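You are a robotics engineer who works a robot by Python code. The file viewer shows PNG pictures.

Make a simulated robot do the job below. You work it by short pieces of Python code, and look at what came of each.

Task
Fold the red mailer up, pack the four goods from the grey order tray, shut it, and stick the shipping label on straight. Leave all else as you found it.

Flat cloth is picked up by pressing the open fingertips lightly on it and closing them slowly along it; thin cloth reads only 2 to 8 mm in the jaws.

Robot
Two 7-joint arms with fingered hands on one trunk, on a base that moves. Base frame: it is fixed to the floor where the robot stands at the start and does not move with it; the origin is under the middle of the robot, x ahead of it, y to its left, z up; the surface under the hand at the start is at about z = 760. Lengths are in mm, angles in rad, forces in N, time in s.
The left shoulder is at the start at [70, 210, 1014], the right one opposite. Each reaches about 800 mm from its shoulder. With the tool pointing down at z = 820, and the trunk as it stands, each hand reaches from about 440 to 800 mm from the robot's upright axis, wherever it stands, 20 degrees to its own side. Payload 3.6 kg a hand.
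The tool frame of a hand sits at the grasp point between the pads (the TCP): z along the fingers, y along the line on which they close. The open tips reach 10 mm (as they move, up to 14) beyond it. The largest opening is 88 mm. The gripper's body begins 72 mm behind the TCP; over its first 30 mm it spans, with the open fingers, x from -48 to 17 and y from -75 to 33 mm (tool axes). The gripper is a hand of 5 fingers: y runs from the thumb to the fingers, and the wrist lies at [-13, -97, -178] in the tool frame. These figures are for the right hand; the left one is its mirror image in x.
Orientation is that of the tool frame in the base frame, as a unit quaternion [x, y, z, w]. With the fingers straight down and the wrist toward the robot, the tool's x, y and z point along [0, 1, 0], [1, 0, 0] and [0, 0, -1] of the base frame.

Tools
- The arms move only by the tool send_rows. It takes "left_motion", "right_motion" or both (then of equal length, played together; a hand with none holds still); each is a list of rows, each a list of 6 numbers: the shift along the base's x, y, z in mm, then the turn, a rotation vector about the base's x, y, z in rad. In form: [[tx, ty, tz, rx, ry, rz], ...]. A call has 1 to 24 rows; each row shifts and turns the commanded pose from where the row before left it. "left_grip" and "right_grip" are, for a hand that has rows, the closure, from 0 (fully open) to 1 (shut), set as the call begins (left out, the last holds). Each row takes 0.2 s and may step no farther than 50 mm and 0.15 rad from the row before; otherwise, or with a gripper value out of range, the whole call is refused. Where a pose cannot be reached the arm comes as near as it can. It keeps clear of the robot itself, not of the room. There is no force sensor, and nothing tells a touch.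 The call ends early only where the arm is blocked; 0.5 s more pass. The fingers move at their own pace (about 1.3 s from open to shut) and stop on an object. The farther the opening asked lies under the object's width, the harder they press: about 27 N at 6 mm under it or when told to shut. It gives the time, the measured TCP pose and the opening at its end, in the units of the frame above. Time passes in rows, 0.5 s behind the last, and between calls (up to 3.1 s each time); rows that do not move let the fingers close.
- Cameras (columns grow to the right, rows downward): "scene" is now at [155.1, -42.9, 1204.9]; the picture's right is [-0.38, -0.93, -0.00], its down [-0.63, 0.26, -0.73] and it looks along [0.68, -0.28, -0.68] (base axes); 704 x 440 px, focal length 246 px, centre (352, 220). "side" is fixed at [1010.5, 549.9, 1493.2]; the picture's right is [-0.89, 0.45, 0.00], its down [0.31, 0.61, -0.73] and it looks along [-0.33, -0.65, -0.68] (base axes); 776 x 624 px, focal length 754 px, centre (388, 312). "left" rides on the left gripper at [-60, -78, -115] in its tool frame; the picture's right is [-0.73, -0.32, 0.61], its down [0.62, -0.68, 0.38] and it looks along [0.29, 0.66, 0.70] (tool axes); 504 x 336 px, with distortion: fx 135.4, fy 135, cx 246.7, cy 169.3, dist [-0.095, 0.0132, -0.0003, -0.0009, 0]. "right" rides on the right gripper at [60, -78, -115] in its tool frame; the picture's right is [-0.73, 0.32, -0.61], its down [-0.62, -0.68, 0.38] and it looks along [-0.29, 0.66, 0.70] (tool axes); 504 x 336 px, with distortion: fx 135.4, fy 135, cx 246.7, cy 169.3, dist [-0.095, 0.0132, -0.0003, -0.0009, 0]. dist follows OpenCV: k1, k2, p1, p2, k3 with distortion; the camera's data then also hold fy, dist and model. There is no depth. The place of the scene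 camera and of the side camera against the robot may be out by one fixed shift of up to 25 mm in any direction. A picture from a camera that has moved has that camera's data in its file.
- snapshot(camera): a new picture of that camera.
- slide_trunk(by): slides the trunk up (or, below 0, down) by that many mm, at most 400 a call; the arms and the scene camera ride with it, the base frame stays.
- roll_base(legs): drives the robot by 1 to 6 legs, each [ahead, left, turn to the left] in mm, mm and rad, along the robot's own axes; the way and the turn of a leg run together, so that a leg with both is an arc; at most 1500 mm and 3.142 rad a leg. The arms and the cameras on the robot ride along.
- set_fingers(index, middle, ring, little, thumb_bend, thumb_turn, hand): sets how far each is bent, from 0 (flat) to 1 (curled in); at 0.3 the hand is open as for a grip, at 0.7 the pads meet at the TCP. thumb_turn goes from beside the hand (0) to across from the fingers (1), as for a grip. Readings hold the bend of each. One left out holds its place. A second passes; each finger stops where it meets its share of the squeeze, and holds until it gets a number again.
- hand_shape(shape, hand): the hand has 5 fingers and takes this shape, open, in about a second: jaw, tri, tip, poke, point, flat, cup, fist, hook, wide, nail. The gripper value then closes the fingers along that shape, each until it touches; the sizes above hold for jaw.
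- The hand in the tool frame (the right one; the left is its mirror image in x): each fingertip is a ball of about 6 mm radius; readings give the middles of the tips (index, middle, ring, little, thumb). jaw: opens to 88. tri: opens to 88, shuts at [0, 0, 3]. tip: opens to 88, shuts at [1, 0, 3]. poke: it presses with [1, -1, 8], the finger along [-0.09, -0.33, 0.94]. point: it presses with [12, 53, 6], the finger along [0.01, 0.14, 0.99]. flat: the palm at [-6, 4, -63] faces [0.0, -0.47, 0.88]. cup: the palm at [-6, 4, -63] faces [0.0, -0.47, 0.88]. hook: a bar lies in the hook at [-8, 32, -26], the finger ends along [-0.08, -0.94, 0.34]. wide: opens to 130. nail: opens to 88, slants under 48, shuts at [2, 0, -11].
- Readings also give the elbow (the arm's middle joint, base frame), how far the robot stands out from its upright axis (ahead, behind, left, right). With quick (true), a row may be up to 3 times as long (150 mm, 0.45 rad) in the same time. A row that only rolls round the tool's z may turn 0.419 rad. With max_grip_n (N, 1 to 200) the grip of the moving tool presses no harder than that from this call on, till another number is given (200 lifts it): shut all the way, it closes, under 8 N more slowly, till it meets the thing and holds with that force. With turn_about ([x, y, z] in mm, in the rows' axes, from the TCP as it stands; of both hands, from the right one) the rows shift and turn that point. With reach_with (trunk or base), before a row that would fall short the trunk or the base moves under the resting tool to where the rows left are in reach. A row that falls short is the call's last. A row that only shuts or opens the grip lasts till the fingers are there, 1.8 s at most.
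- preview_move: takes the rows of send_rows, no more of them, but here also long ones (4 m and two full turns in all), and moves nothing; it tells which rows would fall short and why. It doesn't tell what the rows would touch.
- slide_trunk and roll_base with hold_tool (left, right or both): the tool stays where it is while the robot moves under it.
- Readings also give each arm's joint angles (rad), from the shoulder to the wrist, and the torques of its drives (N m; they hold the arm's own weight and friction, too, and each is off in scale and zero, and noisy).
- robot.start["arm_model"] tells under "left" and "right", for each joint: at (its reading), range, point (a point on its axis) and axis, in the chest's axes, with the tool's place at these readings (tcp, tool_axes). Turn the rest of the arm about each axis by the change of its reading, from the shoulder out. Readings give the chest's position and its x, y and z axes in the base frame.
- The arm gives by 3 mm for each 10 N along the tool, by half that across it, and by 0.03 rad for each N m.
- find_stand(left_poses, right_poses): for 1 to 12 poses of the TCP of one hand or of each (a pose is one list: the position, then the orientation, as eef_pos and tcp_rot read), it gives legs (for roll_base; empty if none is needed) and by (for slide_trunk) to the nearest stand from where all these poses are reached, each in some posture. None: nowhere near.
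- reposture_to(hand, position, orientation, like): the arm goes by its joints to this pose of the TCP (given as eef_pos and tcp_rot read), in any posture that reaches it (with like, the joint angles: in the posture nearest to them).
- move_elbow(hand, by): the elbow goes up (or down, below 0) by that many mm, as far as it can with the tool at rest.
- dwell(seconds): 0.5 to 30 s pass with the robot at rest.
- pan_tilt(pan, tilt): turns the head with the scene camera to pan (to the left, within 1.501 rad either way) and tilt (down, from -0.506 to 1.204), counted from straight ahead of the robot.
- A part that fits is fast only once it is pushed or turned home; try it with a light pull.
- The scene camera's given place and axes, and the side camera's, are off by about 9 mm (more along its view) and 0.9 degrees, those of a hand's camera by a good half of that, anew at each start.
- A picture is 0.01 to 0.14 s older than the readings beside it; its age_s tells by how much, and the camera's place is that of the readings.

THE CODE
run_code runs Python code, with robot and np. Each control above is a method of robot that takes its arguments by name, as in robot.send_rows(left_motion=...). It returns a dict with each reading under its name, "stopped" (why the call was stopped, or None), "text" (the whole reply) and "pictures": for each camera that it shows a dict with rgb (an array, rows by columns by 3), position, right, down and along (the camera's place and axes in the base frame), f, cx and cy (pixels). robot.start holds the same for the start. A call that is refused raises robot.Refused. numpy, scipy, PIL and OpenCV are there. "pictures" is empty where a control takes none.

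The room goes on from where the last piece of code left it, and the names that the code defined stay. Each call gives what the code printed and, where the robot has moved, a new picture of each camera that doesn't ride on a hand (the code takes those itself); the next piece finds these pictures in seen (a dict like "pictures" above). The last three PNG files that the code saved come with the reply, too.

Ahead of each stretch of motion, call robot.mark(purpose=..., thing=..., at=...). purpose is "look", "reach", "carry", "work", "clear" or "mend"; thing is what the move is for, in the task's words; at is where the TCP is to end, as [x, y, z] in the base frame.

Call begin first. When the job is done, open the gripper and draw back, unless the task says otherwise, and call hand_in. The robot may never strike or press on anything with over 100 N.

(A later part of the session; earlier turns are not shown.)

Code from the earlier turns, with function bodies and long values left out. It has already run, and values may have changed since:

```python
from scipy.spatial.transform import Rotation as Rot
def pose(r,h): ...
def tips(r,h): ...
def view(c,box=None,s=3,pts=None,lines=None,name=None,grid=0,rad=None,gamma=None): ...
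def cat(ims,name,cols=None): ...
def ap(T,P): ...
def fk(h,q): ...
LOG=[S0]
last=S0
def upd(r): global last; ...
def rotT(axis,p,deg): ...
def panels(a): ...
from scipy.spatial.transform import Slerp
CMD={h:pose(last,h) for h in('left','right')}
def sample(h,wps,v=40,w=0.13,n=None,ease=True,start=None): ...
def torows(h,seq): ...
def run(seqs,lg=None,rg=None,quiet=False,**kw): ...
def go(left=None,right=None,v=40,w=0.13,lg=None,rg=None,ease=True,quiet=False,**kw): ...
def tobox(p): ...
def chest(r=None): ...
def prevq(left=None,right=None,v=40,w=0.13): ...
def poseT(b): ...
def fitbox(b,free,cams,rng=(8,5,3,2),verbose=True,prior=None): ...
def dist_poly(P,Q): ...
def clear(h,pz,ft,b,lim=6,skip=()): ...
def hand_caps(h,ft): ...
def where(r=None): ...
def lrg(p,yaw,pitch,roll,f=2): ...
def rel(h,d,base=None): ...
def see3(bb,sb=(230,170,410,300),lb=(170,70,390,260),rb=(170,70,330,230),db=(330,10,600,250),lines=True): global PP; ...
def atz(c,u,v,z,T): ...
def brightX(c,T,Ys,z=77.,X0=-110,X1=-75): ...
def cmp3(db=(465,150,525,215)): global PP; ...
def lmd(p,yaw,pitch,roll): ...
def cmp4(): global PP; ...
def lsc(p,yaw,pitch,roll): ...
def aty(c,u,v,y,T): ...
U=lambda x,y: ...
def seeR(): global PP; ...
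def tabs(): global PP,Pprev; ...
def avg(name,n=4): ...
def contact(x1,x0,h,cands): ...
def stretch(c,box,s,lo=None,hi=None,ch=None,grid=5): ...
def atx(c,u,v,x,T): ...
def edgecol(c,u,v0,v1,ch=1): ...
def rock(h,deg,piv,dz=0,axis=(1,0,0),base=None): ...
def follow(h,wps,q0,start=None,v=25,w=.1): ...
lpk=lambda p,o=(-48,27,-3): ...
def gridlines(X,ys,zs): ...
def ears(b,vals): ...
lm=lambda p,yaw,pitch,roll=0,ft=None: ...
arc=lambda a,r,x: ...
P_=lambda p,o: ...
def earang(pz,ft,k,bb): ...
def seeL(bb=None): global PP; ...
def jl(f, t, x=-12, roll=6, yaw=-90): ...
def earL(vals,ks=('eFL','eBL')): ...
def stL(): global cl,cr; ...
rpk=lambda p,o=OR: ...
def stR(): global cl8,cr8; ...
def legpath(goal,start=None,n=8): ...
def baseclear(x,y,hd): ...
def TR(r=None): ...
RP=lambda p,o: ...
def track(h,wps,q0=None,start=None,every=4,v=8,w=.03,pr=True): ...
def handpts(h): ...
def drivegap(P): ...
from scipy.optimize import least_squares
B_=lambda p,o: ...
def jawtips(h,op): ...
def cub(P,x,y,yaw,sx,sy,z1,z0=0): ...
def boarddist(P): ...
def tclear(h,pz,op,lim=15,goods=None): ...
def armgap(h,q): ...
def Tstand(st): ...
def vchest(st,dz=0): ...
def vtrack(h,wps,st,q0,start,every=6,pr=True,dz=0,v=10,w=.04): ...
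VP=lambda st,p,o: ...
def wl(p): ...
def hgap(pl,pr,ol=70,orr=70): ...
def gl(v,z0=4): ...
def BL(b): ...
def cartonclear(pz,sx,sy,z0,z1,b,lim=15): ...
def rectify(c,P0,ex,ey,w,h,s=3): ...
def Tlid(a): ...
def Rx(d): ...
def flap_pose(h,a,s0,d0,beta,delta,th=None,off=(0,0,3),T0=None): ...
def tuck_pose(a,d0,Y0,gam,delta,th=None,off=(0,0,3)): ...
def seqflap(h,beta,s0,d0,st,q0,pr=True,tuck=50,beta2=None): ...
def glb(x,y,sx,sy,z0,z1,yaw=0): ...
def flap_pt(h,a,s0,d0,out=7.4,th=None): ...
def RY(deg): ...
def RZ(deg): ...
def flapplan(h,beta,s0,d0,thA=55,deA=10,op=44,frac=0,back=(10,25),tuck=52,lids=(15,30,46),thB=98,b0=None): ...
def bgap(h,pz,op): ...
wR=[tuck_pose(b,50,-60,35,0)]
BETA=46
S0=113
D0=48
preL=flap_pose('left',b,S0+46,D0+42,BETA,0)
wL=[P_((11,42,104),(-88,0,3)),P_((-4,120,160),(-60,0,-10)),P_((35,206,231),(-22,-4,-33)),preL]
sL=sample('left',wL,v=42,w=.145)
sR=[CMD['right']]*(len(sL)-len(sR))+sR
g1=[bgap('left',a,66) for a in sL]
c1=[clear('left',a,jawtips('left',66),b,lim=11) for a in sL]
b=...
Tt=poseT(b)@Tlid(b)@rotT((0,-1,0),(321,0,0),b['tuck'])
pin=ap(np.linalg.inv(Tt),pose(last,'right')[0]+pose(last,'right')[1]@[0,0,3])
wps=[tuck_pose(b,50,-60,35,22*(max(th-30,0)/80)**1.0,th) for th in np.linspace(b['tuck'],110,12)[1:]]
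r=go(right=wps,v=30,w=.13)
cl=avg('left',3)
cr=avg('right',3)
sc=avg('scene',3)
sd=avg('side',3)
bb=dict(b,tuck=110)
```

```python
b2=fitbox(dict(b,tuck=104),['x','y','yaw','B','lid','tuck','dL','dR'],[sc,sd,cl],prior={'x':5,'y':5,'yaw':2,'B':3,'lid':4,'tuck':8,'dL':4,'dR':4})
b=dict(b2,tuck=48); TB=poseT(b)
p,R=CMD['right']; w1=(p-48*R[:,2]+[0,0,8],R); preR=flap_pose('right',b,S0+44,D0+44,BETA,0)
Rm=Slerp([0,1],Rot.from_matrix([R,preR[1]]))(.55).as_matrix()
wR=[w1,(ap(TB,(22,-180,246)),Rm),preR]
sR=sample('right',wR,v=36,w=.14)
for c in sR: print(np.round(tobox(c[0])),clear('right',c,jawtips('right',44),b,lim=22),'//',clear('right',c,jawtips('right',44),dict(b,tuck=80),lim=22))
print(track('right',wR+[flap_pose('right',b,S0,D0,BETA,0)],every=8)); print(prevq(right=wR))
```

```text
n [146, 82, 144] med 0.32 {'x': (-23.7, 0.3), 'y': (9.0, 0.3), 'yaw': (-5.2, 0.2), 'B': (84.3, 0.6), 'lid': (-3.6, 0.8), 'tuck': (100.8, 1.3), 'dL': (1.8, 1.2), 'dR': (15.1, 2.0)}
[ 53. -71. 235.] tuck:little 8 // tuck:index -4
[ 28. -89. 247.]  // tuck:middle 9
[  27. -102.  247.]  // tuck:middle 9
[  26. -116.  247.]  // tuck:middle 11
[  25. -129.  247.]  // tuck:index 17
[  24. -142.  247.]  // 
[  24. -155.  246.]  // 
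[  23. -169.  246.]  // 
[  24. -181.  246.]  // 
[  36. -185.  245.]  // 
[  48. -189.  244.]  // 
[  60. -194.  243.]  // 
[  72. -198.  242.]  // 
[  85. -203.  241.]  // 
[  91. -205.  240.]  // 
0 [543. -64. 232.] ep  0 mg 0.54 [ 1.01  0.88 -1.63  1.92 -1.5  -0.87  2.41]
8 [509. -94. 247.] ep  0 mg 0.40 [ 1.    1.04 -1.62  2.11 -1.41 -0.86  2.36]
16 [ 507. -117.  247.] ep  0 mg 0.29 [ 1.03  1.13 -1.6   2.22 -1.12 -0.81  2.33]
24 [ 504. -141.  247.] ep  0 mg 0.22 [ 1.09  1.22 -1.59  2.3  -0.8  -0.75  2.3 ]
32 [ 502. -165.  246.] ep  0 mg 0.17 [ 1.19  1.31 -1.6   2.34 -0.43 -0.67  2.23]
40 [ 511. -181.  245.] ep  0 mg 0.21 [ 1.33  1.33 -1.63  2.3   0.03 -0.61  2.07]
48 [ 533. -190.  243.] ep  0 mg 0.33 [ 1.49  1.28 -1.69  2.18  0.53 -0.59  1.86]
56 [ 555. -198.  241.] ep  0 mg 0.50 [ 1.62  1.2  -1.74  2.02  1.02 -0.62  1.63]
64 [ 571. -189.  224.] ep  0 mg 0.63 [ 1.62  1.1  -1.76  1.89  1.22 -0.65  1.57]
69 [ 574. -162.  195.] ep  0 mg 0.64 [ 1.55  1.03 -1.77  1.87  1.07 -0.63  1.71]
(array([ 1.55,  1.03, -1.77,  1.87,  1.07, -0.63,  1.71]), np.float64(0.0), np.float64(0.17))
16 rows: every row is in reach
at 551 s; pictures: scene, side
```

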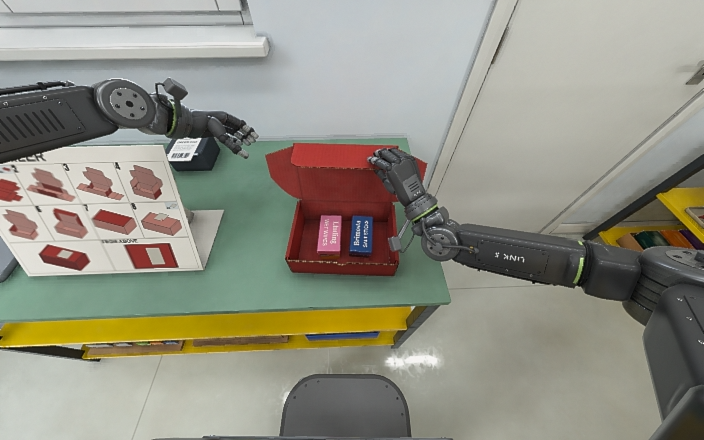

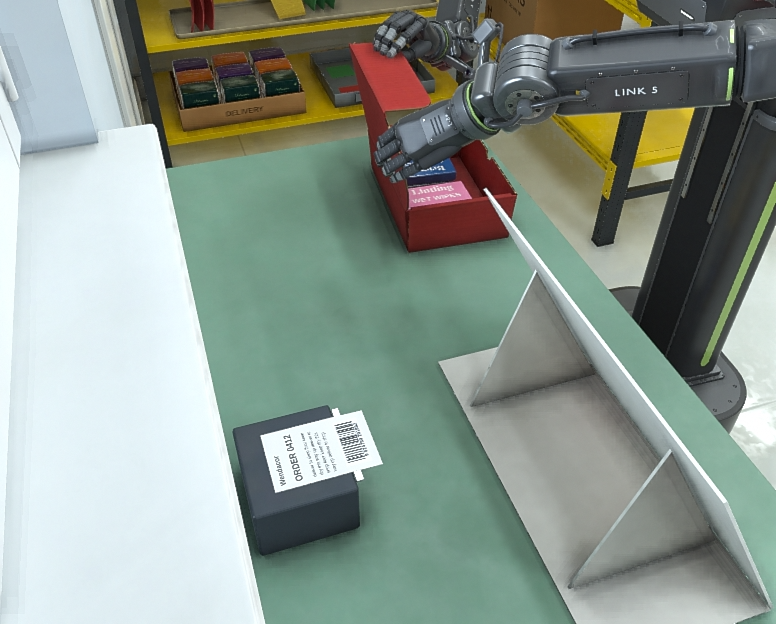

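```python
w0=(p+[0,0,8],R); w1=(p-46*R[:,2]+[0,0,12],R)
wR=[w1,(ap(TB,(20,-180,248)),Rm),preR]
sR=[(p+[0,0,2],R),(p+[0,0,5],R),w0]+sample('right',wR,v=38,w=.145,start=w0)
c1=[clear('right',c,jawtips('right',66),b,lim=12) for c in sR]; print(c1); assert not any('dR' in c for c in c1)
robot.mark(purpose='reach',thing='right dust flap of the lid (after letting go of the tuck)',at=wl(preR[0]))
r=run({'right':sR},rg=.25)
cl=avg('left',3); cr=avg('right',3); sc=avg('scene',3); sd=avg('side',3)
b=fitbox(b,['x','y','yaw','B','lid','tuck','dL','dR'],[sc,sd,cl,cr],prior={'x':5,'y':5,'yaw':2,'B':3,'lid':6,'tuck':10,'dL':4,'dR':4}); TB=poseT(b)
cat([view(cl,(180,40,450,270),s=3,lines=BL(b)),view(cr,(60,40,330,270),s=3,lines=BL(b))],'a.png'); view(sc,(230,60,470,300),s=4,name='b.png',lines=BL(b))
```

```text
['tuck:little -7', 'tuck:ring -7', 'tuck:little -7', 'tuck:little -3', '', '', '', '', '', '', '', '', '', '', '', '', '']
right tcp(box) [  91.02 -204.93  238.29] err [ 0.32 -0.11 -1.86] rot err [-0.  0.  0.] open 67.0 q [1.623, 1.15, -1.717, 1.895, 1.29, -0.686, 1.484] tau [10.31, 1.05, 6.43, -0.78, -0.14, 0.62, 0.09]
n [121, 94, 171, 104] med 0.53 {'x': (-22.7, 0.5), 'y': (9.2, 0.3), 'yaw': (-4.8, 0.2), 'B': (85.7, 0.5), 'lid': (-3.7, 0.8), 'tuck': (55.1, 0.7), 'dL': (2.7, 1.2), 'dR': (16.6, 1.1)}
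at 555 s; pictures: scene, side, a.png, b.png
```

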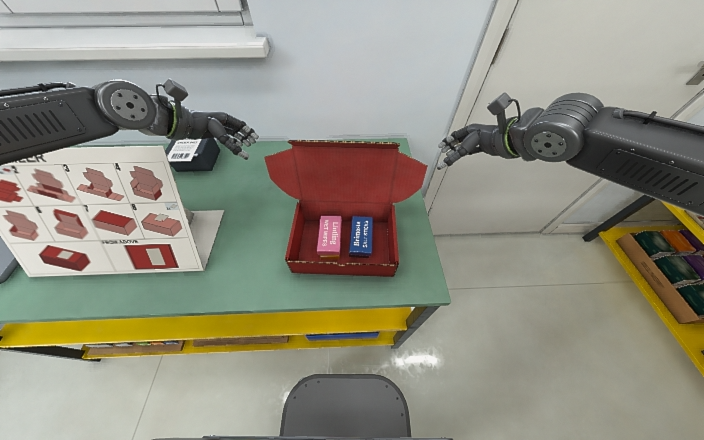

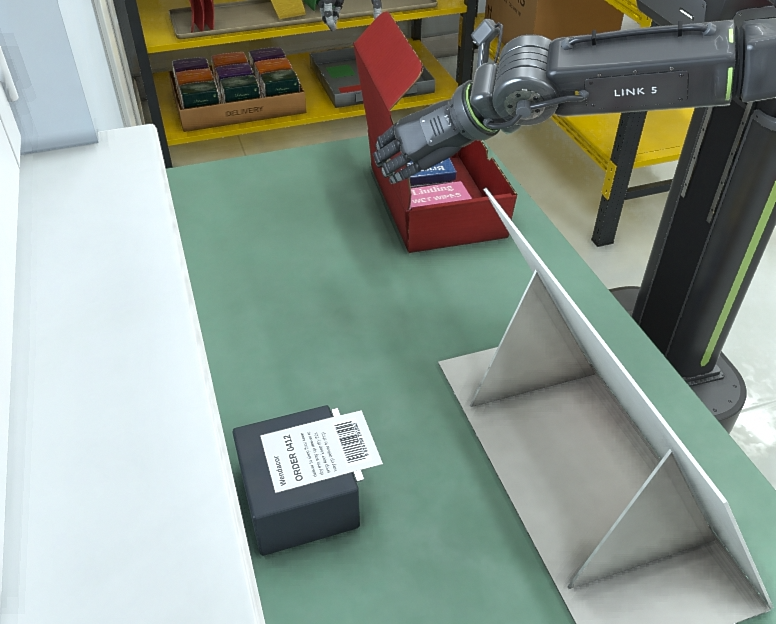

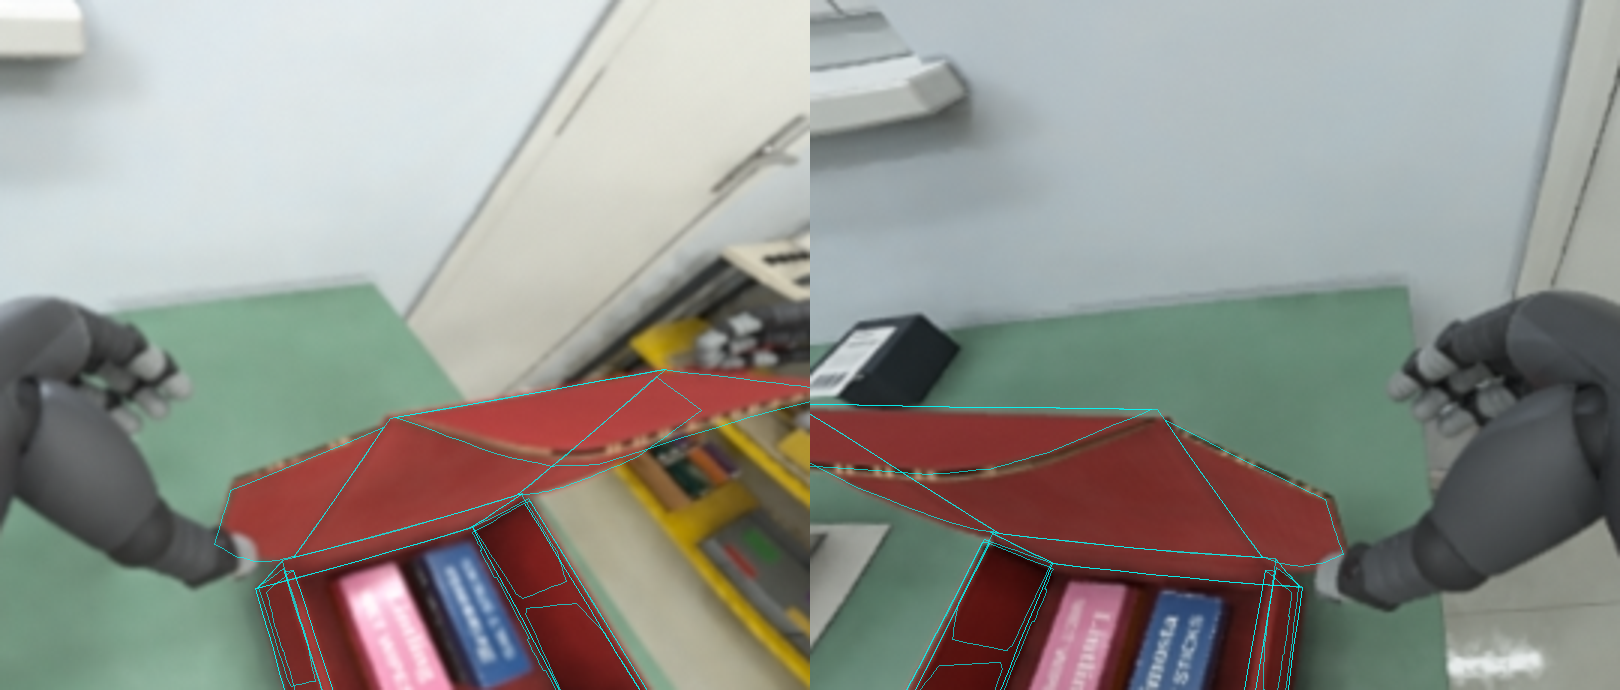

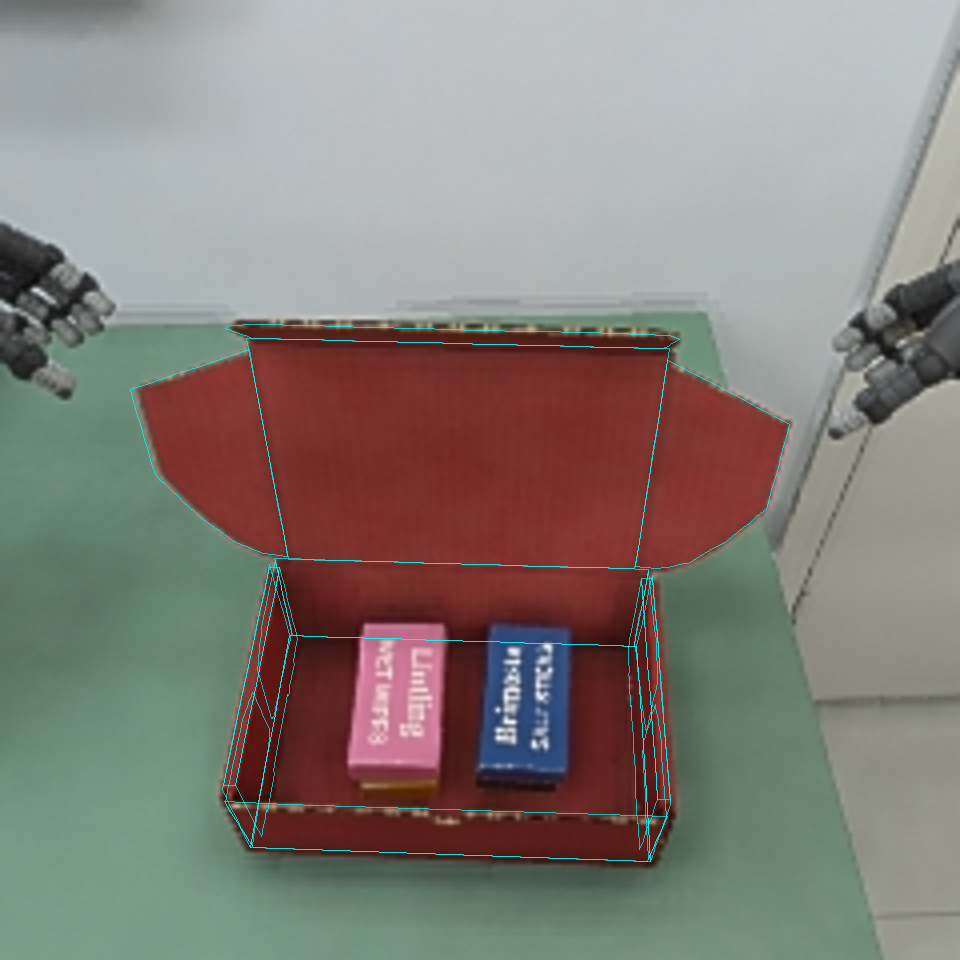

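```python
st=tuple(where())
def showplan(PL,PR):
    Q={h:last[h+'_joint angles'] for h in('left','right')}; P0=dict(CMD)
    for l,r_ in zip(PL,PR):
        o=[]
        for h,(ph,aa,x,op) in(('left',l),('right',r_)):
            Q[h],ep,mg,m6=vtrack(h,[x],st,Q[h],P0[h],pr=False); P0[h]=x
            o.append(f"{np.round(tobox(x[0]))} {np.round(Q[h],2)} ep{ep} mg{mg} m6 {m6} {clear(h,x,jawtips(h,op),aa,lim=18,skip=('dL','dR'))}")
        print(l[0],round(l[1]['dL']),round(l[1]['lid']),'gap',hgap(l[2],r_[2],l[3],l[3]),'\n     ',o[0],'\n     ',o[1])
kw=dict(frac=.35,back=(12,32),tuck=57,lids=(14,30,45))
PL=flapplan('left',BETA,S0,D0,**kw); PR=flapplan('right',BETA,S0,D0,**kw); showplan(PL,PR)
print(prevq(left=[x[2] for x in PL],right=[x[2] for x in PR]))
```

```text
A 3 -4 gap 305 
      [101. 164. 194.] [ 1.73  0.93 -2.05  1.63  1.93 -0.38  0.79] ep0.0 mg0.51 m6 0.38  
      [  89. -162.  195.] [ 1.51  1.04 -1.73  1.91  0.96 -0.65  1.79] ep0.0 mg0.6 m6 0.65 
A 20 -4 gap 291 
      [ 87. 161. 196.] [ 1.88  0.93 -2.21  1.87  0.98 -0.45  1.97] ep0.0 mg0.22 m6 0.24  
      [  79. -158.  197.] [ 1.47  1.02 -1.68  2.03  0.74 -0.9   2.14] ep0.0 mg0.48 m6 0.69 
A 37 -4 gap 236 
      [ 74. 154. 198.] [ 1.82  0.92 -2.1   2.01  0.77 -0.8   2.38] ep0.0 mg0.38 m6 0.5  
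      [  70. -151.  198.] [ 1.47  0.96 -1.66  2.09  0.68 -1.13  2.37] ep0.0 mg0.28 m6 0.95 
A 55 -4 gap 195 
      [ 63. 143. 199.] [ 1.81  0.84 -2.05  2.08  0.78 -1.07  2.66] ep0.0 mg0.34 m6 0.84  
      [  63. -143.  199.] [ 1.46  0.89 -1.64  2.11  0.7  -1.31  2.55] ep0.0 mg0.11 m6 1.17 
B 70 -4 gap 161 
      [ 39. 121. 206.] [ 1.82  0.84 -2.04  2.16  0.77 -1.09  2.66] ep0.0 mg0.32 m6 1.08  
      [  39. -121.  206.] [ 1.47  0.88 -1.64  2.19  0.71 -1.33  2.55] ep0.0 mg0.08 m6 1.31 
B 84 -4 gap 153 
      [ 34. 113. 206.] [ 1.83  0.84 -2.04  2.17  0.77 -1.05  2.61] ep0.0 mg0.34 m6 1.05  
      [  34. -113.  206.] [ 1.47  0.88 -1.64  2.2   0.72 -1.29  2.5 ] ep0.0 mg0.1 m6 1.29 
B 98 -4 gap 144 
      [ 32. 103. 206.] [ 1.83  0.84 -2.05  2.17  0.78 -1.    2.56] ep0.0 mg0.35 m6 1.0  
      [  32. -103.  206.] [ 1.48  0.88 -1.64  2.19  0.73 -1.24  2.45] ep0.0 mg0.15 m6 1.24 
C 97 14 gap 168 
      [ -6. 107. 189.] [ 1.76  0.95 -2.09  2.32  0.48 -0.98  2.6 ] ep0.0 mg0.19 m6 0.98  
      [  -6. -107.  189.] [ 1.4   0.98 -1.7   2.35  0.48 -1.17  2.46] ep0.0 mg0.16 m6 1.17 
C 97 30 gap 181 
      [-33. 110. 163.] [ 1.65  1.03 -2.15  2.38  0.18 -0.93  2.6 ] ep0.0 mg0.13 m6 0.93  
      [ -33. -110.  163.] [ 1.3   1.05 -1.78  2.42  0.21 -1.08  2.45] ep0.0 mg0.1 m6 1.08 
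C 97 45 gap 194 
      [-52. 113. 134.] [ 1.52  1.08 -2.19  2.37 -0.12 -0.86  2.61] ep0.0 mg0.13 m6 0.86  
      [ -52. -113.  134.] [ 1.19  1.1  -1.84  2.41 -0.07 -0.97  2.45] ep0.0 mg0.1 m6 0.97 
15 rows: every row is in reach
at 555 s; pictures: scene, side
```

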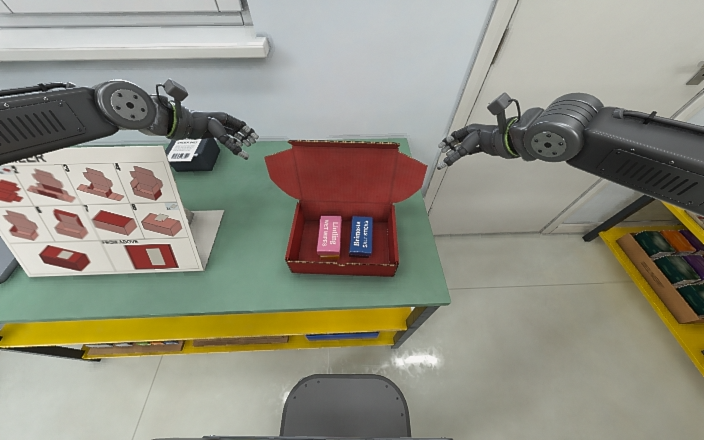

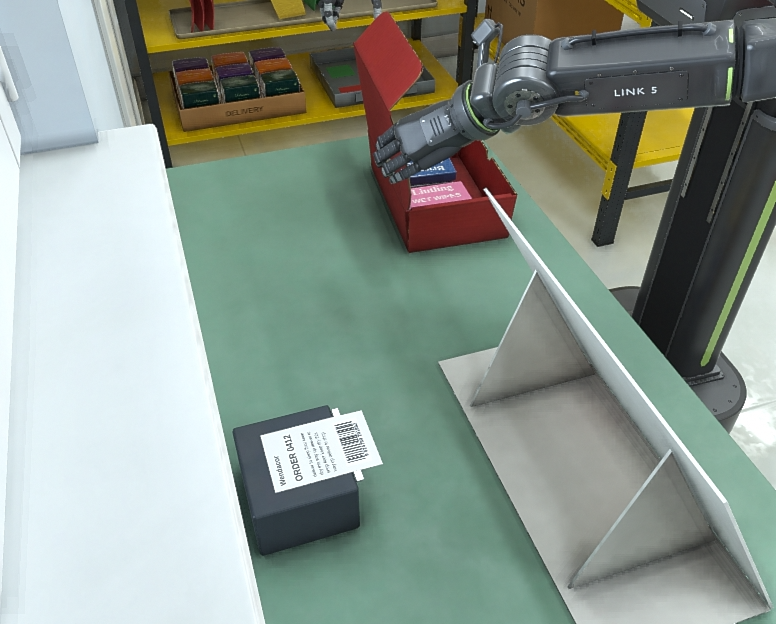

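```python
def phaseA(h,thA=66,deA=23,n=10):
    k='dL' if h=='left' else 'dR'; return [flap_pose(h,b,S0,D0,BETA,deA*f*f,b[k]+(thA-b[k])*f) for f in np.linspace(0,1,n)]
AL,AR=phaseA('left'),phaseA('right')
print(track('left',AL,pr=False),track('right',AR,pr=False),hgap(AL[-1],AR[-1],3,3))
robot.mark(purpose='reach',thing='both dust flaps of the lid',at=wl(AR[0][0]))
r=go(left=[AL[0]],right=[AR[0]],v=20,lg=.72,rg=.72,max_grip_n=15)
cl=avg('left',3); cr=avg('right',3)
cat([view(cl,(130,70,400,300),s=3,lines=BL(b)),view(cr,(110,70,380,300),s=3,lines=BL(b))],'a.png')
```

```text
(array([ 1.81,  0.86, -2.03,  2.06,  0.9 , -1.  ,  2.69]), np.float64(0.0), np.float64(0.23)) (array([ 1.45,  0.9 , -1.6 ,  2.09,  0.82, -1.25,  2.61]), np.float64(0.0), np.float64(0.16)) 221
left tcp(box) [100.4  163.22 192.49] err [-0.75 -0.81 -1.15] rot err [-0.  0. -0.] open 22.5 q [1.745, 0.932, -2.063, 1.639, 1.941, -0.377, 0.777] tau [13.06, -1.29, 7.61, -0.61, 0.22, 0.4, -0.11]
right tcp(box) [  89.58 -163.11  194.89] err [ 0.34 -1.13 -0.42] rot err [-0. -0.  0.] open 25.6 q [1.527, 1.044, -1.749, 1.918, 0.963, -0.644, 1.796] tau [10.23, 2.18, 5.97, 0.22, -0.29, 0.66, 0.05]
at 557 s; pictures: scene, side, a.png
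```

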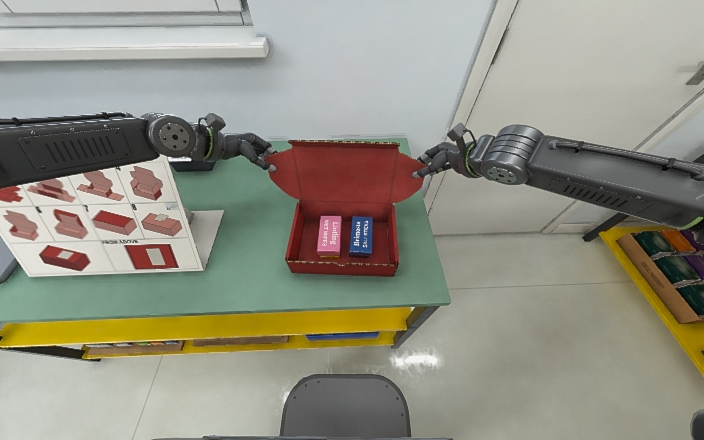

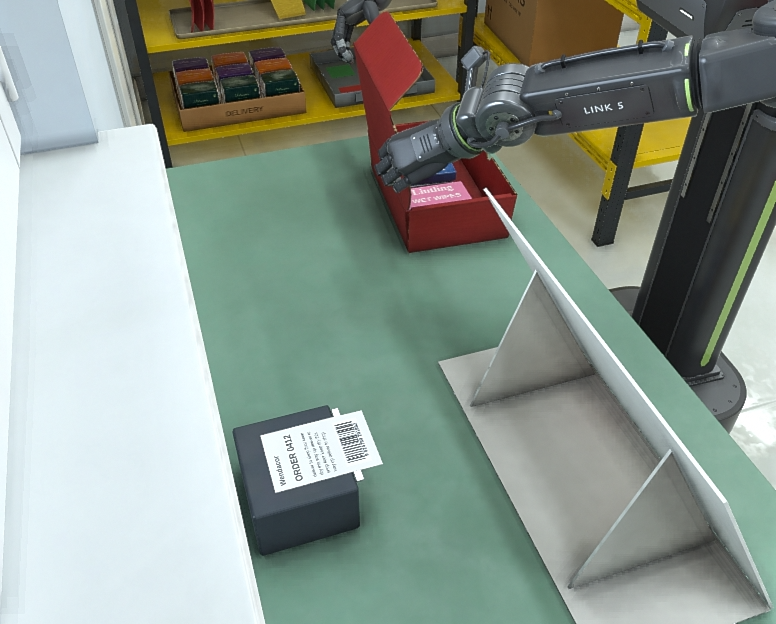

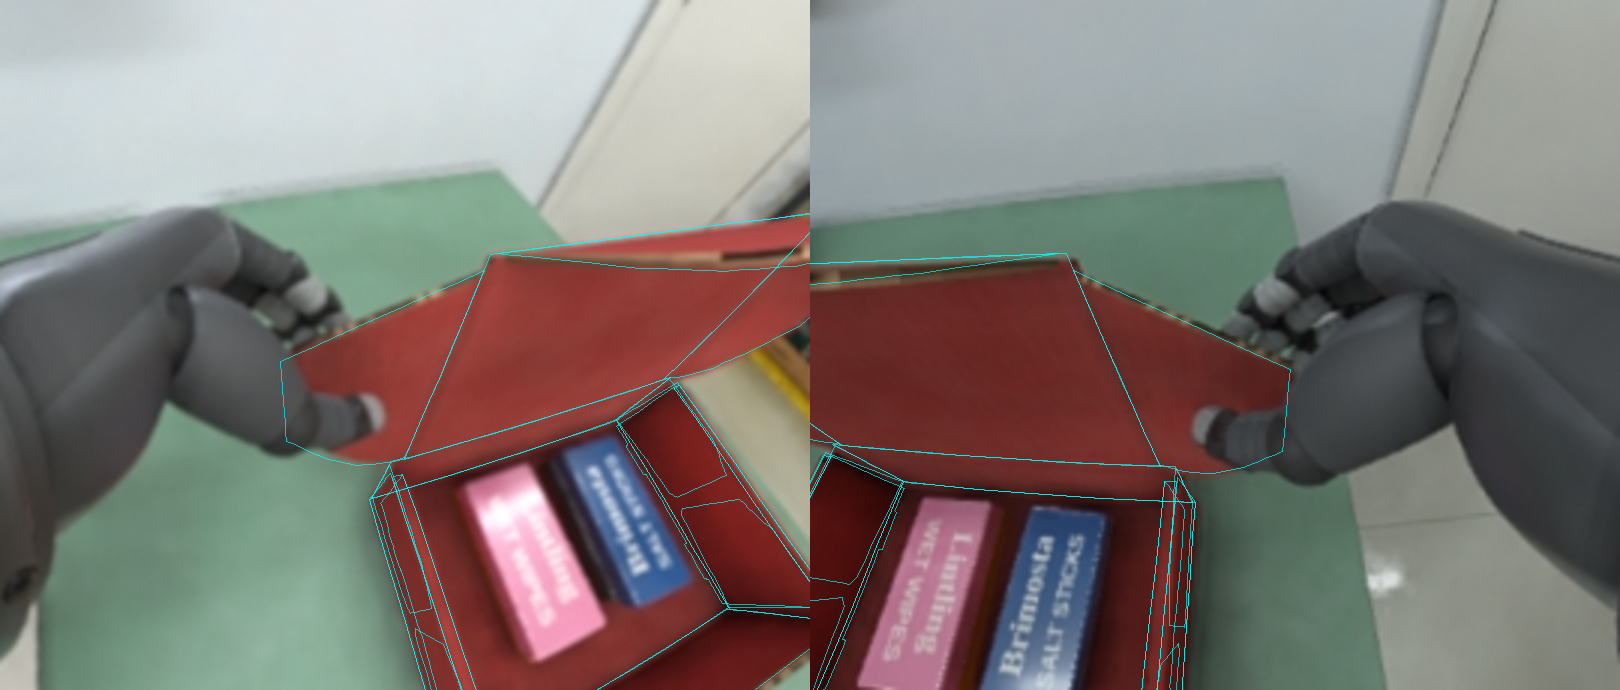

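```python
robot.mark(purpose='work',thing='both dust flaps of the lid: fold inward',at=wl(AR[-1][0]))
r=upd(robot.send_rows(left_motion=[[0]*6],right_motion=[[0]*6],left_grip=1.0,right_grip=1.0,max_grip_n=15)); print(r['clock'],r['left_fingertips'],r['right_fingertips'])
r=go(left=AL[1:],right=AR[1:],v=20,w=.115); print(r['left_fingertips'],r['right_fingertips'])
cl=avg('left',3); cr=avg('right',3); sc=avg('scene',3); sd=avg('side',3); bb=dict(b,dL=66,dR=66)
bb=fitbox(bb,['x','y','yaw','B','lid','tuck','dL','dR'],[sc,sd,cl,cr],prior={'x':5,'y':5,'yaw':2,'B':3,'lid':6,'tuck':4,'dL':8,'dR':8})
cat([view(cl,(130,70,400,300),s=3,lines=BL(bb)),view(cr,(110,70,380,300),s=3,lines=BL(bb))],'a.png'); view(sc,(230,90,470,300),s=4,name='b.png',lines=BL(bb))
```

```text
559.0 [[-7.5, 4.1, 3.0], [8.9, 4.1, 3.1], [24.3, 1.6, 0.7], [35.5, 1.0, -9.8], [-1.2, -7.2, 1.7]] [[4.4, 2.6, 4.0], [-8.8, 2.4, 1.8], [-23.4, 3.0, 0.5], [-36.6, 0.9, -10.0], [0.3, -7.7, 1.8]]
left tcp(box) [ 57.67 136.77 198.79] err [-1.07  1.4  -0.64] rot err [ 0.01 -0.01 -0.  ] open 0.0 q [1.791, 0.878, -1.995, 2.077, 0.89, -1.038, 2.672] tau [12.17, -4.17, 7.49, 1.57, 0.21, 1.3, 0.14]
right tcp(box) [  60.27 -141.53  198.69] err [ 1.53 -6.16 -0.74] rot err [-0.01  0.   -0.  ] open 0.4 q [1.48, 0.911, -1.623, 2.103, 0.824, -1.26, 2.608] tau [10.65, -0.77, 6.34, 1.61, -0.01, 1.6, 0.1]
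[[-6.4, 4.1, 3.5], [9.1, 5.1, 3.4], [23.2, 4.5, 1.3], [35.5, 1.0, -9.8], [-1.2, -7.2, 1.7]] [[5.9, 3.3, 4.1], [-9.4, 4.1, 2.1], [-23.4, 3.0, 0.5], [-36.6, 0.9, -10.0], [-0.6, -8.5, 2.1]]
n [125, 94, 158, 75] med 0.44 {'x': (-29.6, 0.5), 'y': (8.6, 0.3), 'yaw': (-4.8, 0.1), 'B': (84.5, 0.6), 'lid': (-4.3, 0.8), 'tuck': (55.6, 0.6), 'dL': (65.3, 0.8), 'dR': (63.6, 1.3)}
at 561 s; pictures: scene, side, a.png, b.png
```

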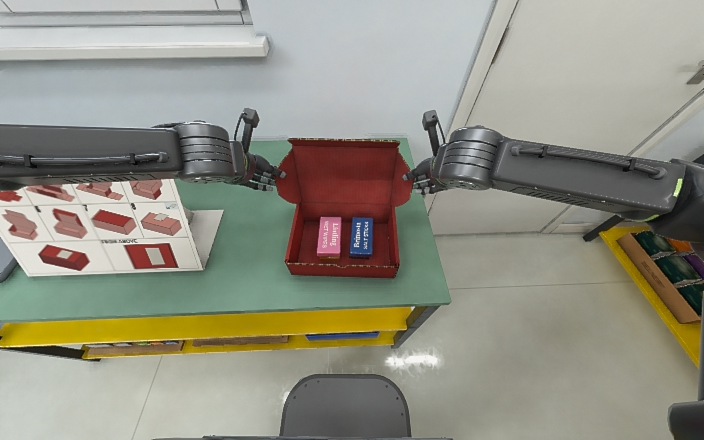

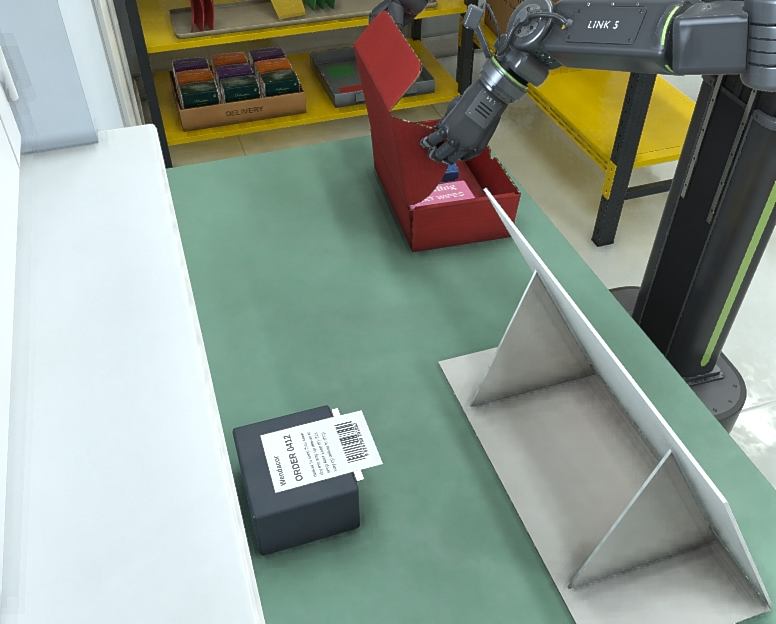

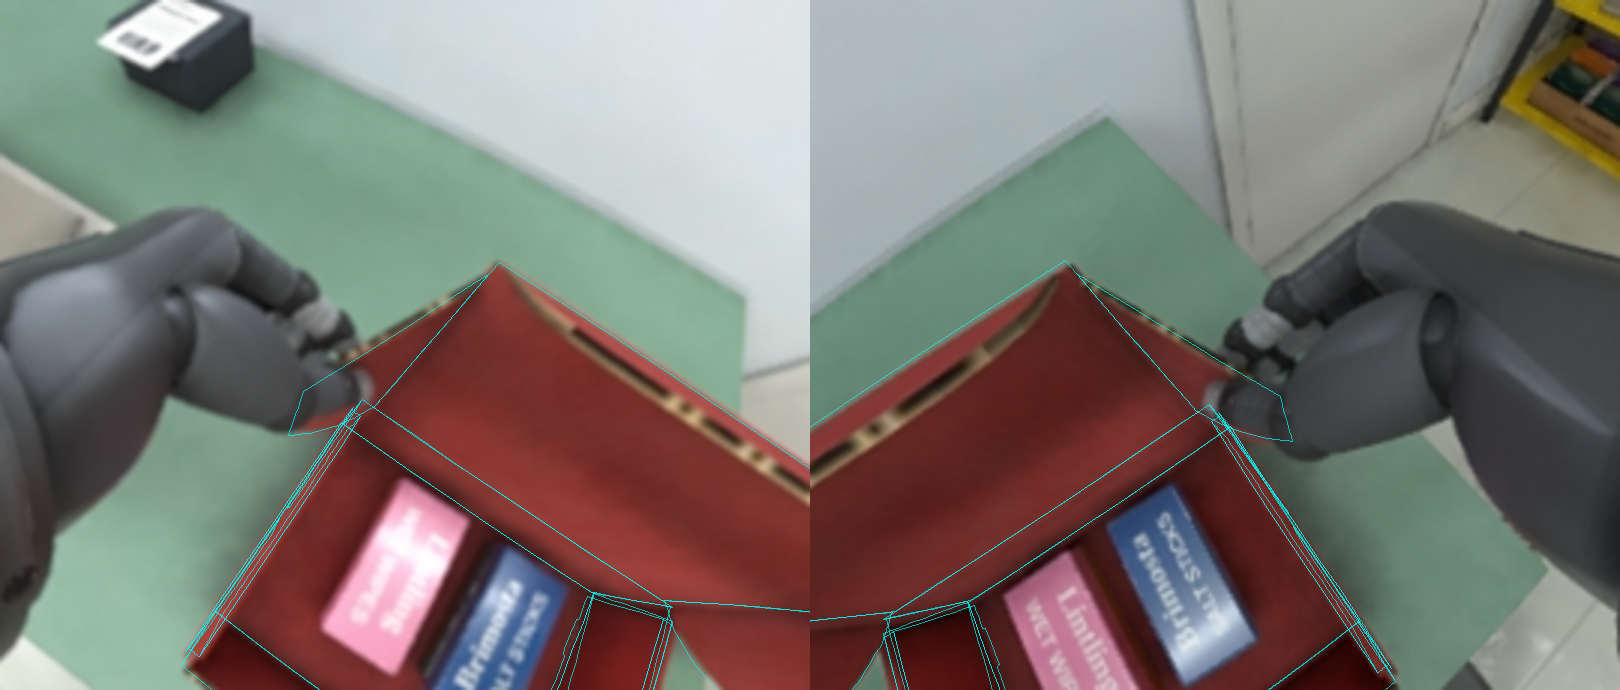

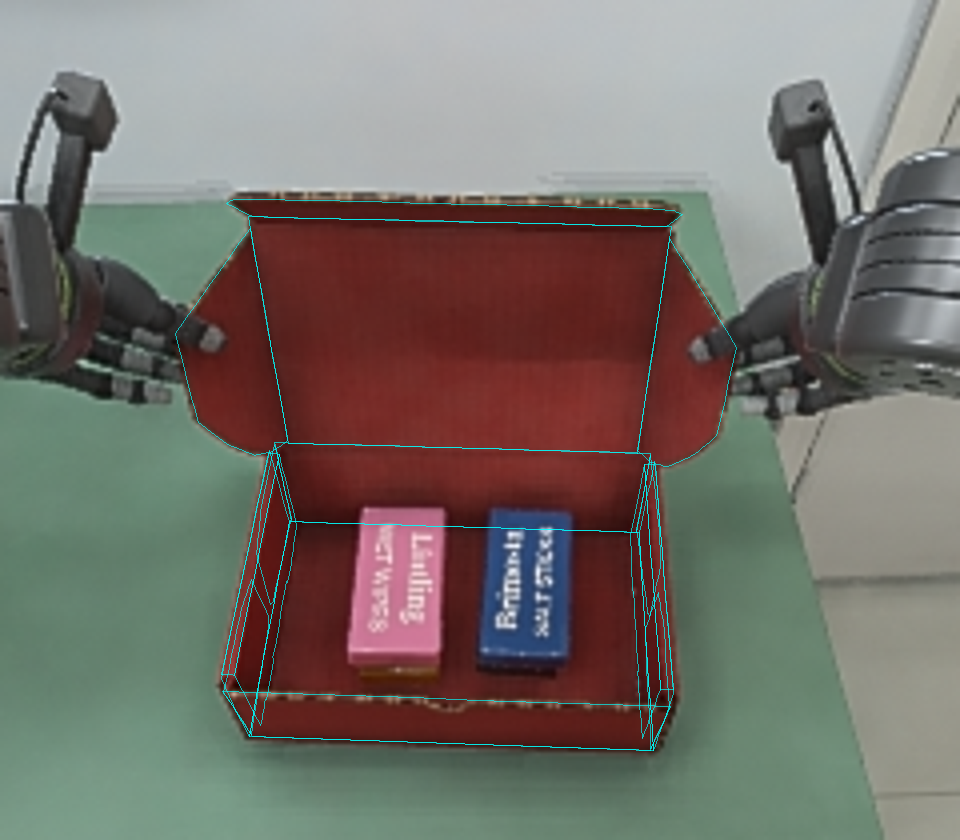

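```python
def greg(h,q):
    pp,RR,pts,axs=fk(h,np.array(q)); g=np.array([0,0,9.81]); cols=[]
    # point masses: upper arm, forearm, wrist, hand (with 3 offsets)
    loc=[(pts[3],3),(pts[5],4),(pts[5],5),(pp,7),(pp+RR[:,0]*100,7),(pp+RR[:,1]*100,7),(pp+RR[:,2]*100,7),(pts[2],2),(pts[6],6)]
    for P,n in loc: cols.append([np.cross(axs[j],P-pts[j])@g/1000 if j<n else 0 for j in range(7)])
    return np.array(cols).T
GM={}
for h in('left','right'):
    E=[x for x in LOG if h+'_joint torques' in x]; Qs=np.array([x[h+'_joint angles'] for x in E]); Ts=np.array([x[h+'_joint torques'] for x in E])
    keep=np.r_[True,np.abs(np.diff(Qs,axis=0)).max(1)>.08]; Qs,Ts=Qs[keep],Ts[keep]; Y=np.array([greg(h,q) for q in Qs]); sg=np.array([.5,.5,.4,.4,.15,.12,.07])
    f=lambda x:np.r_[(((Y@x[:9])*x[9:16]+x[16:23]-Ts)/sg).ravel(),(x[9:16]-1)*20]
    s=least_squares(f,np.r_[np.full(9,.3),np.ones(7),np.zeros(7)],loss='cauchy'); GM[h]=s.x; res=((Y@s.x[:9])*s.x[9:16]+s.x[16:23]-Ts); print(h,len(Qs),np.round(np.median(np.abs(res),0),2))
def force(h,r=None,pt=None):
    r=r or last; q=np.array(r[h+'_joint angles']); x=GM[h]; dt=(np.array(r[h+'_joint torques'])-x[16:23])/x[9:16]-greg(h,q)@x[:9]
    pp,RR,pts,axs=fk(h,q); P=pp if pt is None else pp+RR@np.array(pt,float); J=np.cross(axs,P-pts)/1000; sg=np.array([.7,.7,.5,.5,.15,.15,.07])
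    f=np.linalg.lstsq(-J/sg[:,None],dt/sg,rcond=None)[0]; return np.round(TB[:3,:3].T@chest(r)[:3,:3]@f,1)
for x in LOG[-7:]: print(x['clock'],force('left',x),force('right',x))
r=robot.snapshot(camera='left'); print([k for k in r if 'torq' in k or 'eef' in k])
```

```text
left 70 [0.44 0.38 0.2  0.21 0.1  0.08 0.03]
right 83 [0.4  0.35 0.27 0.25 0.08 0.08 0.03]
545.6 [-0.1  0.  -0.2] [ 0.8  0.9 -0.7]
547.4 [ 0.9 -1.2 -0.9] [ 0.7 -0.  -1.3]
551.1 [ 0.  -0.1  0.2] [-1.1 -3.9  8.8]
554.9 [ 1.2 -1.2 -0.9] [ 0.4  0.6 -1. ]
557.2 [ 1.3 -1.4 -1. ] [ 0.8  0.2 -0.7]
559.0 [ 0.  -0.3 -1.3] [ 1.7  1.4 -1.9]
561.3 [-0.1  6.6  0.8] [ 0.8 -6.5 -0.6]
[]
at 561 s; pictures: none, as the robot has not moved
```

```python
b=dict(bb); TB=poseT(b)
def inflap(h,a,P):
    s=1 if h=='left' else -1; T=poseT(a)@Tlid(a)@rotT((s,0,0),(0,s*114,0),a['dL' if s>0 else 'dR']); Q=ap(np.linalg.inv(T),P); return np.c_[Q[:,0]-161,s*Q[:,1]-114,-Q[:,2]]
IX={}
for h in('left','right'): IX[h]=inflap(h,b,tips(last,h)); print(h,np.round(IX[h],1).tolist())
OP=40
def phaseB(h,ths=(72,80,88,95,102),back=12):
    s=1 if h=='left' else -1; R0=CMD[h][1]; si,di=IX[h][0,:2]; ix=jawtips(h,OP)[0]; out=[]
    for i,th in enumerate(ths):
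        aa=dict(b,dL=th,dR=th); R=RZ(-s*back*(i+1)/len(ths))@R0; out.append(('B',aa,(flap_pt(h,aa,si,di+1.5*(i+1)/len(ths),out=6.8)-R@ix,R),OP))
    return out
def phaseC(h,x0,a0,si,di,lids=(6,16,26,36,45),back=16,frac=.35,th=101):
    s=1 if h=='left' else -1; ix=jawtips(h,OP)[0]; out=[]
    for i,lid in enumerate(lids):
        aa=dict(a0,dL=th,dR=th,lid=lid); R=RY((lid-a0['lid'])*frac)@RZ(-s*back*(i+1)/len(lids))@x0[1]; out.append(('C',aa,(flap_pt(h,aa,si,di,out=6.8)-R@ix,R),OP))
    return out
PL=phaseB('left'); PR=phaseB('right')
CL=phaseC('left',PL[-1][2],b,IX['left'][0,0],IX['left'][0,1]+1.5); CR=phaseC('right',PR[-1][2],b,IX['right'][0,0],IX['right'][0,1]+1.5)
showplan(PL[::2]+CL[::2],PR[::2]+CR[::2])
for ph,aa,x,op in PR+CR:
    N,P,Rr=hand_caps('right',jawtips('right',op)); Pb=tobox(x[0]+P@x[1].T); d=dist_poly(Pb,panels(aa)['dR'])-Rr-1.3; print({n:round(d[N==n].min()) for n in('index','middle','ring','little','thumb','palm')})
print(torows('right',[x[2] for x in PR]))
```

```text
left [[115.0, 42.7, 5.5], [103.7, 53.4, 6.7], [95.2, 64.8, 7.1], [94.5, 81.7, 8.0], [115.2, 50.6, -4.3]]
right [[114.7, 41.8, 6.6], [104.9, 53.7, 7.9], [96.3, 64.9, 7.2], [94.3, 81.7, 8.6], [114.4, 50.5, -3.8]]
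B 72 -4 gap 184 
      [ 50. 119. 208.] [ 1.8   0.86 -1.98  2.12  0.91 -1.05  2.68] ep0.0 mg0.32 m6 1.03  
      [  51. -119.  207.] [ 1.49  0.89 -1.61  2.15  0.84 -1.27  2.62] ep0.0 mg0.14 m6 1.26 
B 88 -4 gap 168 
      [ 44. 109. 208.] [ 1.81  0.86 -1.98  2.12  0.93 -1.    2.61] ep0.0 mg0.34 m6 1.0  
      [  45. -109.  208.] [ 1.49  0.89 -1.62  2.15  0.86 -1.23  2.55] ep0.0 mg0.16 m6 1.23 
B 102 -4 gap 153 
      [ 42. 100. 209.] [ 1.81  0.86 -1.99  2.11  0.96 -0.95  2.52] ep0.0 mg0.39 m6 0.95  
      [  43. -100.  208.] [ 1.49  0.89 -1.62  2.14  0.89 -1.17  2.47] ep0.0 mg0.21 m6 1.17 
C 101 6 gap 159 
      [ 20. 102. 201.] [ 1.78  0.92 -2.01  2.22  0.8  -0.93  2.56] ep0.0 mg0.3 m6 0.93  
      [  21. -102.  201.] [ 1.46  0.95 -1.64  2.25  0.76 -1.14  2.49] ep0.0 mg0.25 m6 1.14 
C 101 26 gap 169 
      [-18. 105. 175.] [ 1.67  1.02 -2.05  2.36  0.45 -0.91  2.61] ep0.0 mg0.16 m6 0.91  
      [ -17. -105.  175.] [ 1.35  1.04 -1.71  2.39  0.46 -1.08  2.52] ep0.0 mg0.13 m6 1.08 
C 101 45 gap 179 
      [-45. 108. 140.] [ 1.51  1.08 -2.1   2.39  0.09 -0.86  2.64] ep0.0 mg0.13 m6 0.86  
      [ -44. -108.  141.] [ 1.21  1.09 -1.79  2.42  0.12 -0.99  2.53] ep0.0 mg0.09 m6 0.99 tuck:thumb 18
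{'index': -1, 'middle': 0, 'ring': 4, 'little': 13, 'thumb': 28, 'palm': 26}
{'index': -1, 'middle': 2, 'ring': 7, 'little': 19, 'thumb': 24, 'palm': 30}
{'index': -1, 'middle': 3, 'ring': 11, 'little': 24, 'thumb': 20, 'palm': 33}
{'index': -1, 'middle': 4, 'ring': 14, 'little': 29, 'thumb': 17, 'palm': 35}
{'index': -1, 'middle': 6, 'ring': 17, 'little': 33, 'thumb': 15, 'palm': 37}
{'index': -1, 'middle': 6, 'ring': 18, 'little': 34, 'thumb': 14, 'palm': 37}
{'index': -1, 'middle': 7, 'ring': 19, 'little': 35, 'thumb': 13, 'palm': 36}
{'index': -1, 'middle': 7, 'ring': 20, 'little': 37, 'thumb': 13, 'palm': 35}
{'index': -1, 'middle': 8, 'ring': 21, 'little': 38, 'thumb': 13, 'palm': 32}
{'index': -1, 'middle': 8, 'ring': 21, 'little': 39, 'thumb': 15, 'palm': 30}
[[-10.562969022311279, 18.52118090000579, 7.873584810784905, 6.5966074075926874e-18, -2.4454990127198373e-17, 0.04188790204786389], [-2.058215587128018, 5.173865503321736, 0.4498440112139406, 2.7941870175119146e-17, 2.7862260472016123e-18, 0.041887902047863926], [-1.2020082495645283, 5.3103359042178795, 0.3175490954674842, -3.1475648743407055e-17, 4.832511996860443e-18, 0.0418879020478639], [-0.4563097598762056, 4.580292927956577, 0.16922505456886938, 1.512899172786324e-17, 3.8435377334671495e-17, 0.041887902047863884], [0.2307522588851043, 4.515648578526907, 0.057660592595993876, 2.209514152356525e-17, 1.0631797196744855e-17, 0.0418879020478639]]
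at 561 s; pictures: none, as the robot has not moved
```

```python
sq={h:sample(h,[P[0][2]],n=3,ease=False)+[x[2] for x in P[1:]] for h,P in(('left',PL),('right',PR))}
robot.mark(purpose='work',thing='both dust flaps of the lid: push in past square',at=wl(PR[-1][2][0]))
r=run(sq,lg=1-OP/88,rg=1-OP/88); print(r['left_fingertips'],r['right_fingertips'],force('left'),force('right'))
cl=avg('left',3); cr=avg('right',3); sc=avg('scene',3); sd=avg('side',3); bb=dict(b,dL=97,dR=97)
bb=fitbox(bb,['x','y','yaw','B','lid','tuck','dL','dR'],[sc,sd,cl,cr],prior={'x':5,'y':5,'yaw':2,'B':3,'lid':6,'tuck':4,'dL':8,'dR':8})
for h in('left','right'): print(h,np.round(inflap(h,bb,tips(last,h)),1).tolist())
cat([view(cl,(130,70,400,300),s=3,lines=BL(bb)),view(cr,(110,70,380,300),s=3,lines=BL(bb))],'a.png'); view(sc,(230,90,470,300),s=4,name='b.png')
```

```text
left tcp(box) [ 41.28 100.23 207.99] err [-0.87  0.01 -0.69] rot err [0. 0. 0.] open 42.9 q [1.796, 0.867, -1.969, 2.126, 0.944, -0.96, 2.527] tau [12.53, -2.43, 7.26, 1.07, -0.31, 0.66, -0.13]
right tcp(box) [  45.28 -102.68  207.49] err [ 2.29 -2.27 -0.81] rot err [-0.  0. -0.] open 40.4 q [1.497, 0.892, -1.62, 2.142, 0.888, -1.175, 2.464] tau [11.41, 0.25, 6.31, 0.7, -0.44, 1.07, -0.01]
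[[-3.8, 30.0, 2.5], [9.3, 25.8, 3.1], [22.3, 27.0, 0.2], [36.0, 28.5, -10.3], [0.2, -27.1, 2.0]] [[4.5, 26.7, 4.0], [-10.1, 25.4, 2.7], [-23.2, 26.1, 0.5], [-36.2, 28.1, -10.4], [0.2, -27.1, 2.9]] [ 1.3  2.2 -1.4] [ 0.7 -3.  -1.9]
n [143, 90, 157, 77] med 0.56 {'x': (-30.7, 0.5), 'y': (9.3, 0.3), 'yaw': (-4.8, 0.2), 'B': (85.0, 0.6), 'lid': (-2.8, 0.8), 'tuck': (51.8, 0.6), 'dL': (106.4, 1.0), 'dR': (111.8, 1.1)}
left [[114.3, 36.0, 10.7], [106.0, 45.4, 16.4], [98.8, 50.2, 26.6], [96.2, 55.7, 42.8], [126.9, 89.0, -6.9]]
right [[114.7, 32.4, 13.6], [106.0, 39.2, 23.4], [98.4, 43.5, 33.4], [96.5, 46.8, 50.1], [126.6, 83.9, 2.5]]
at 564 s; pictures: scene, side, a.png, b.png
```

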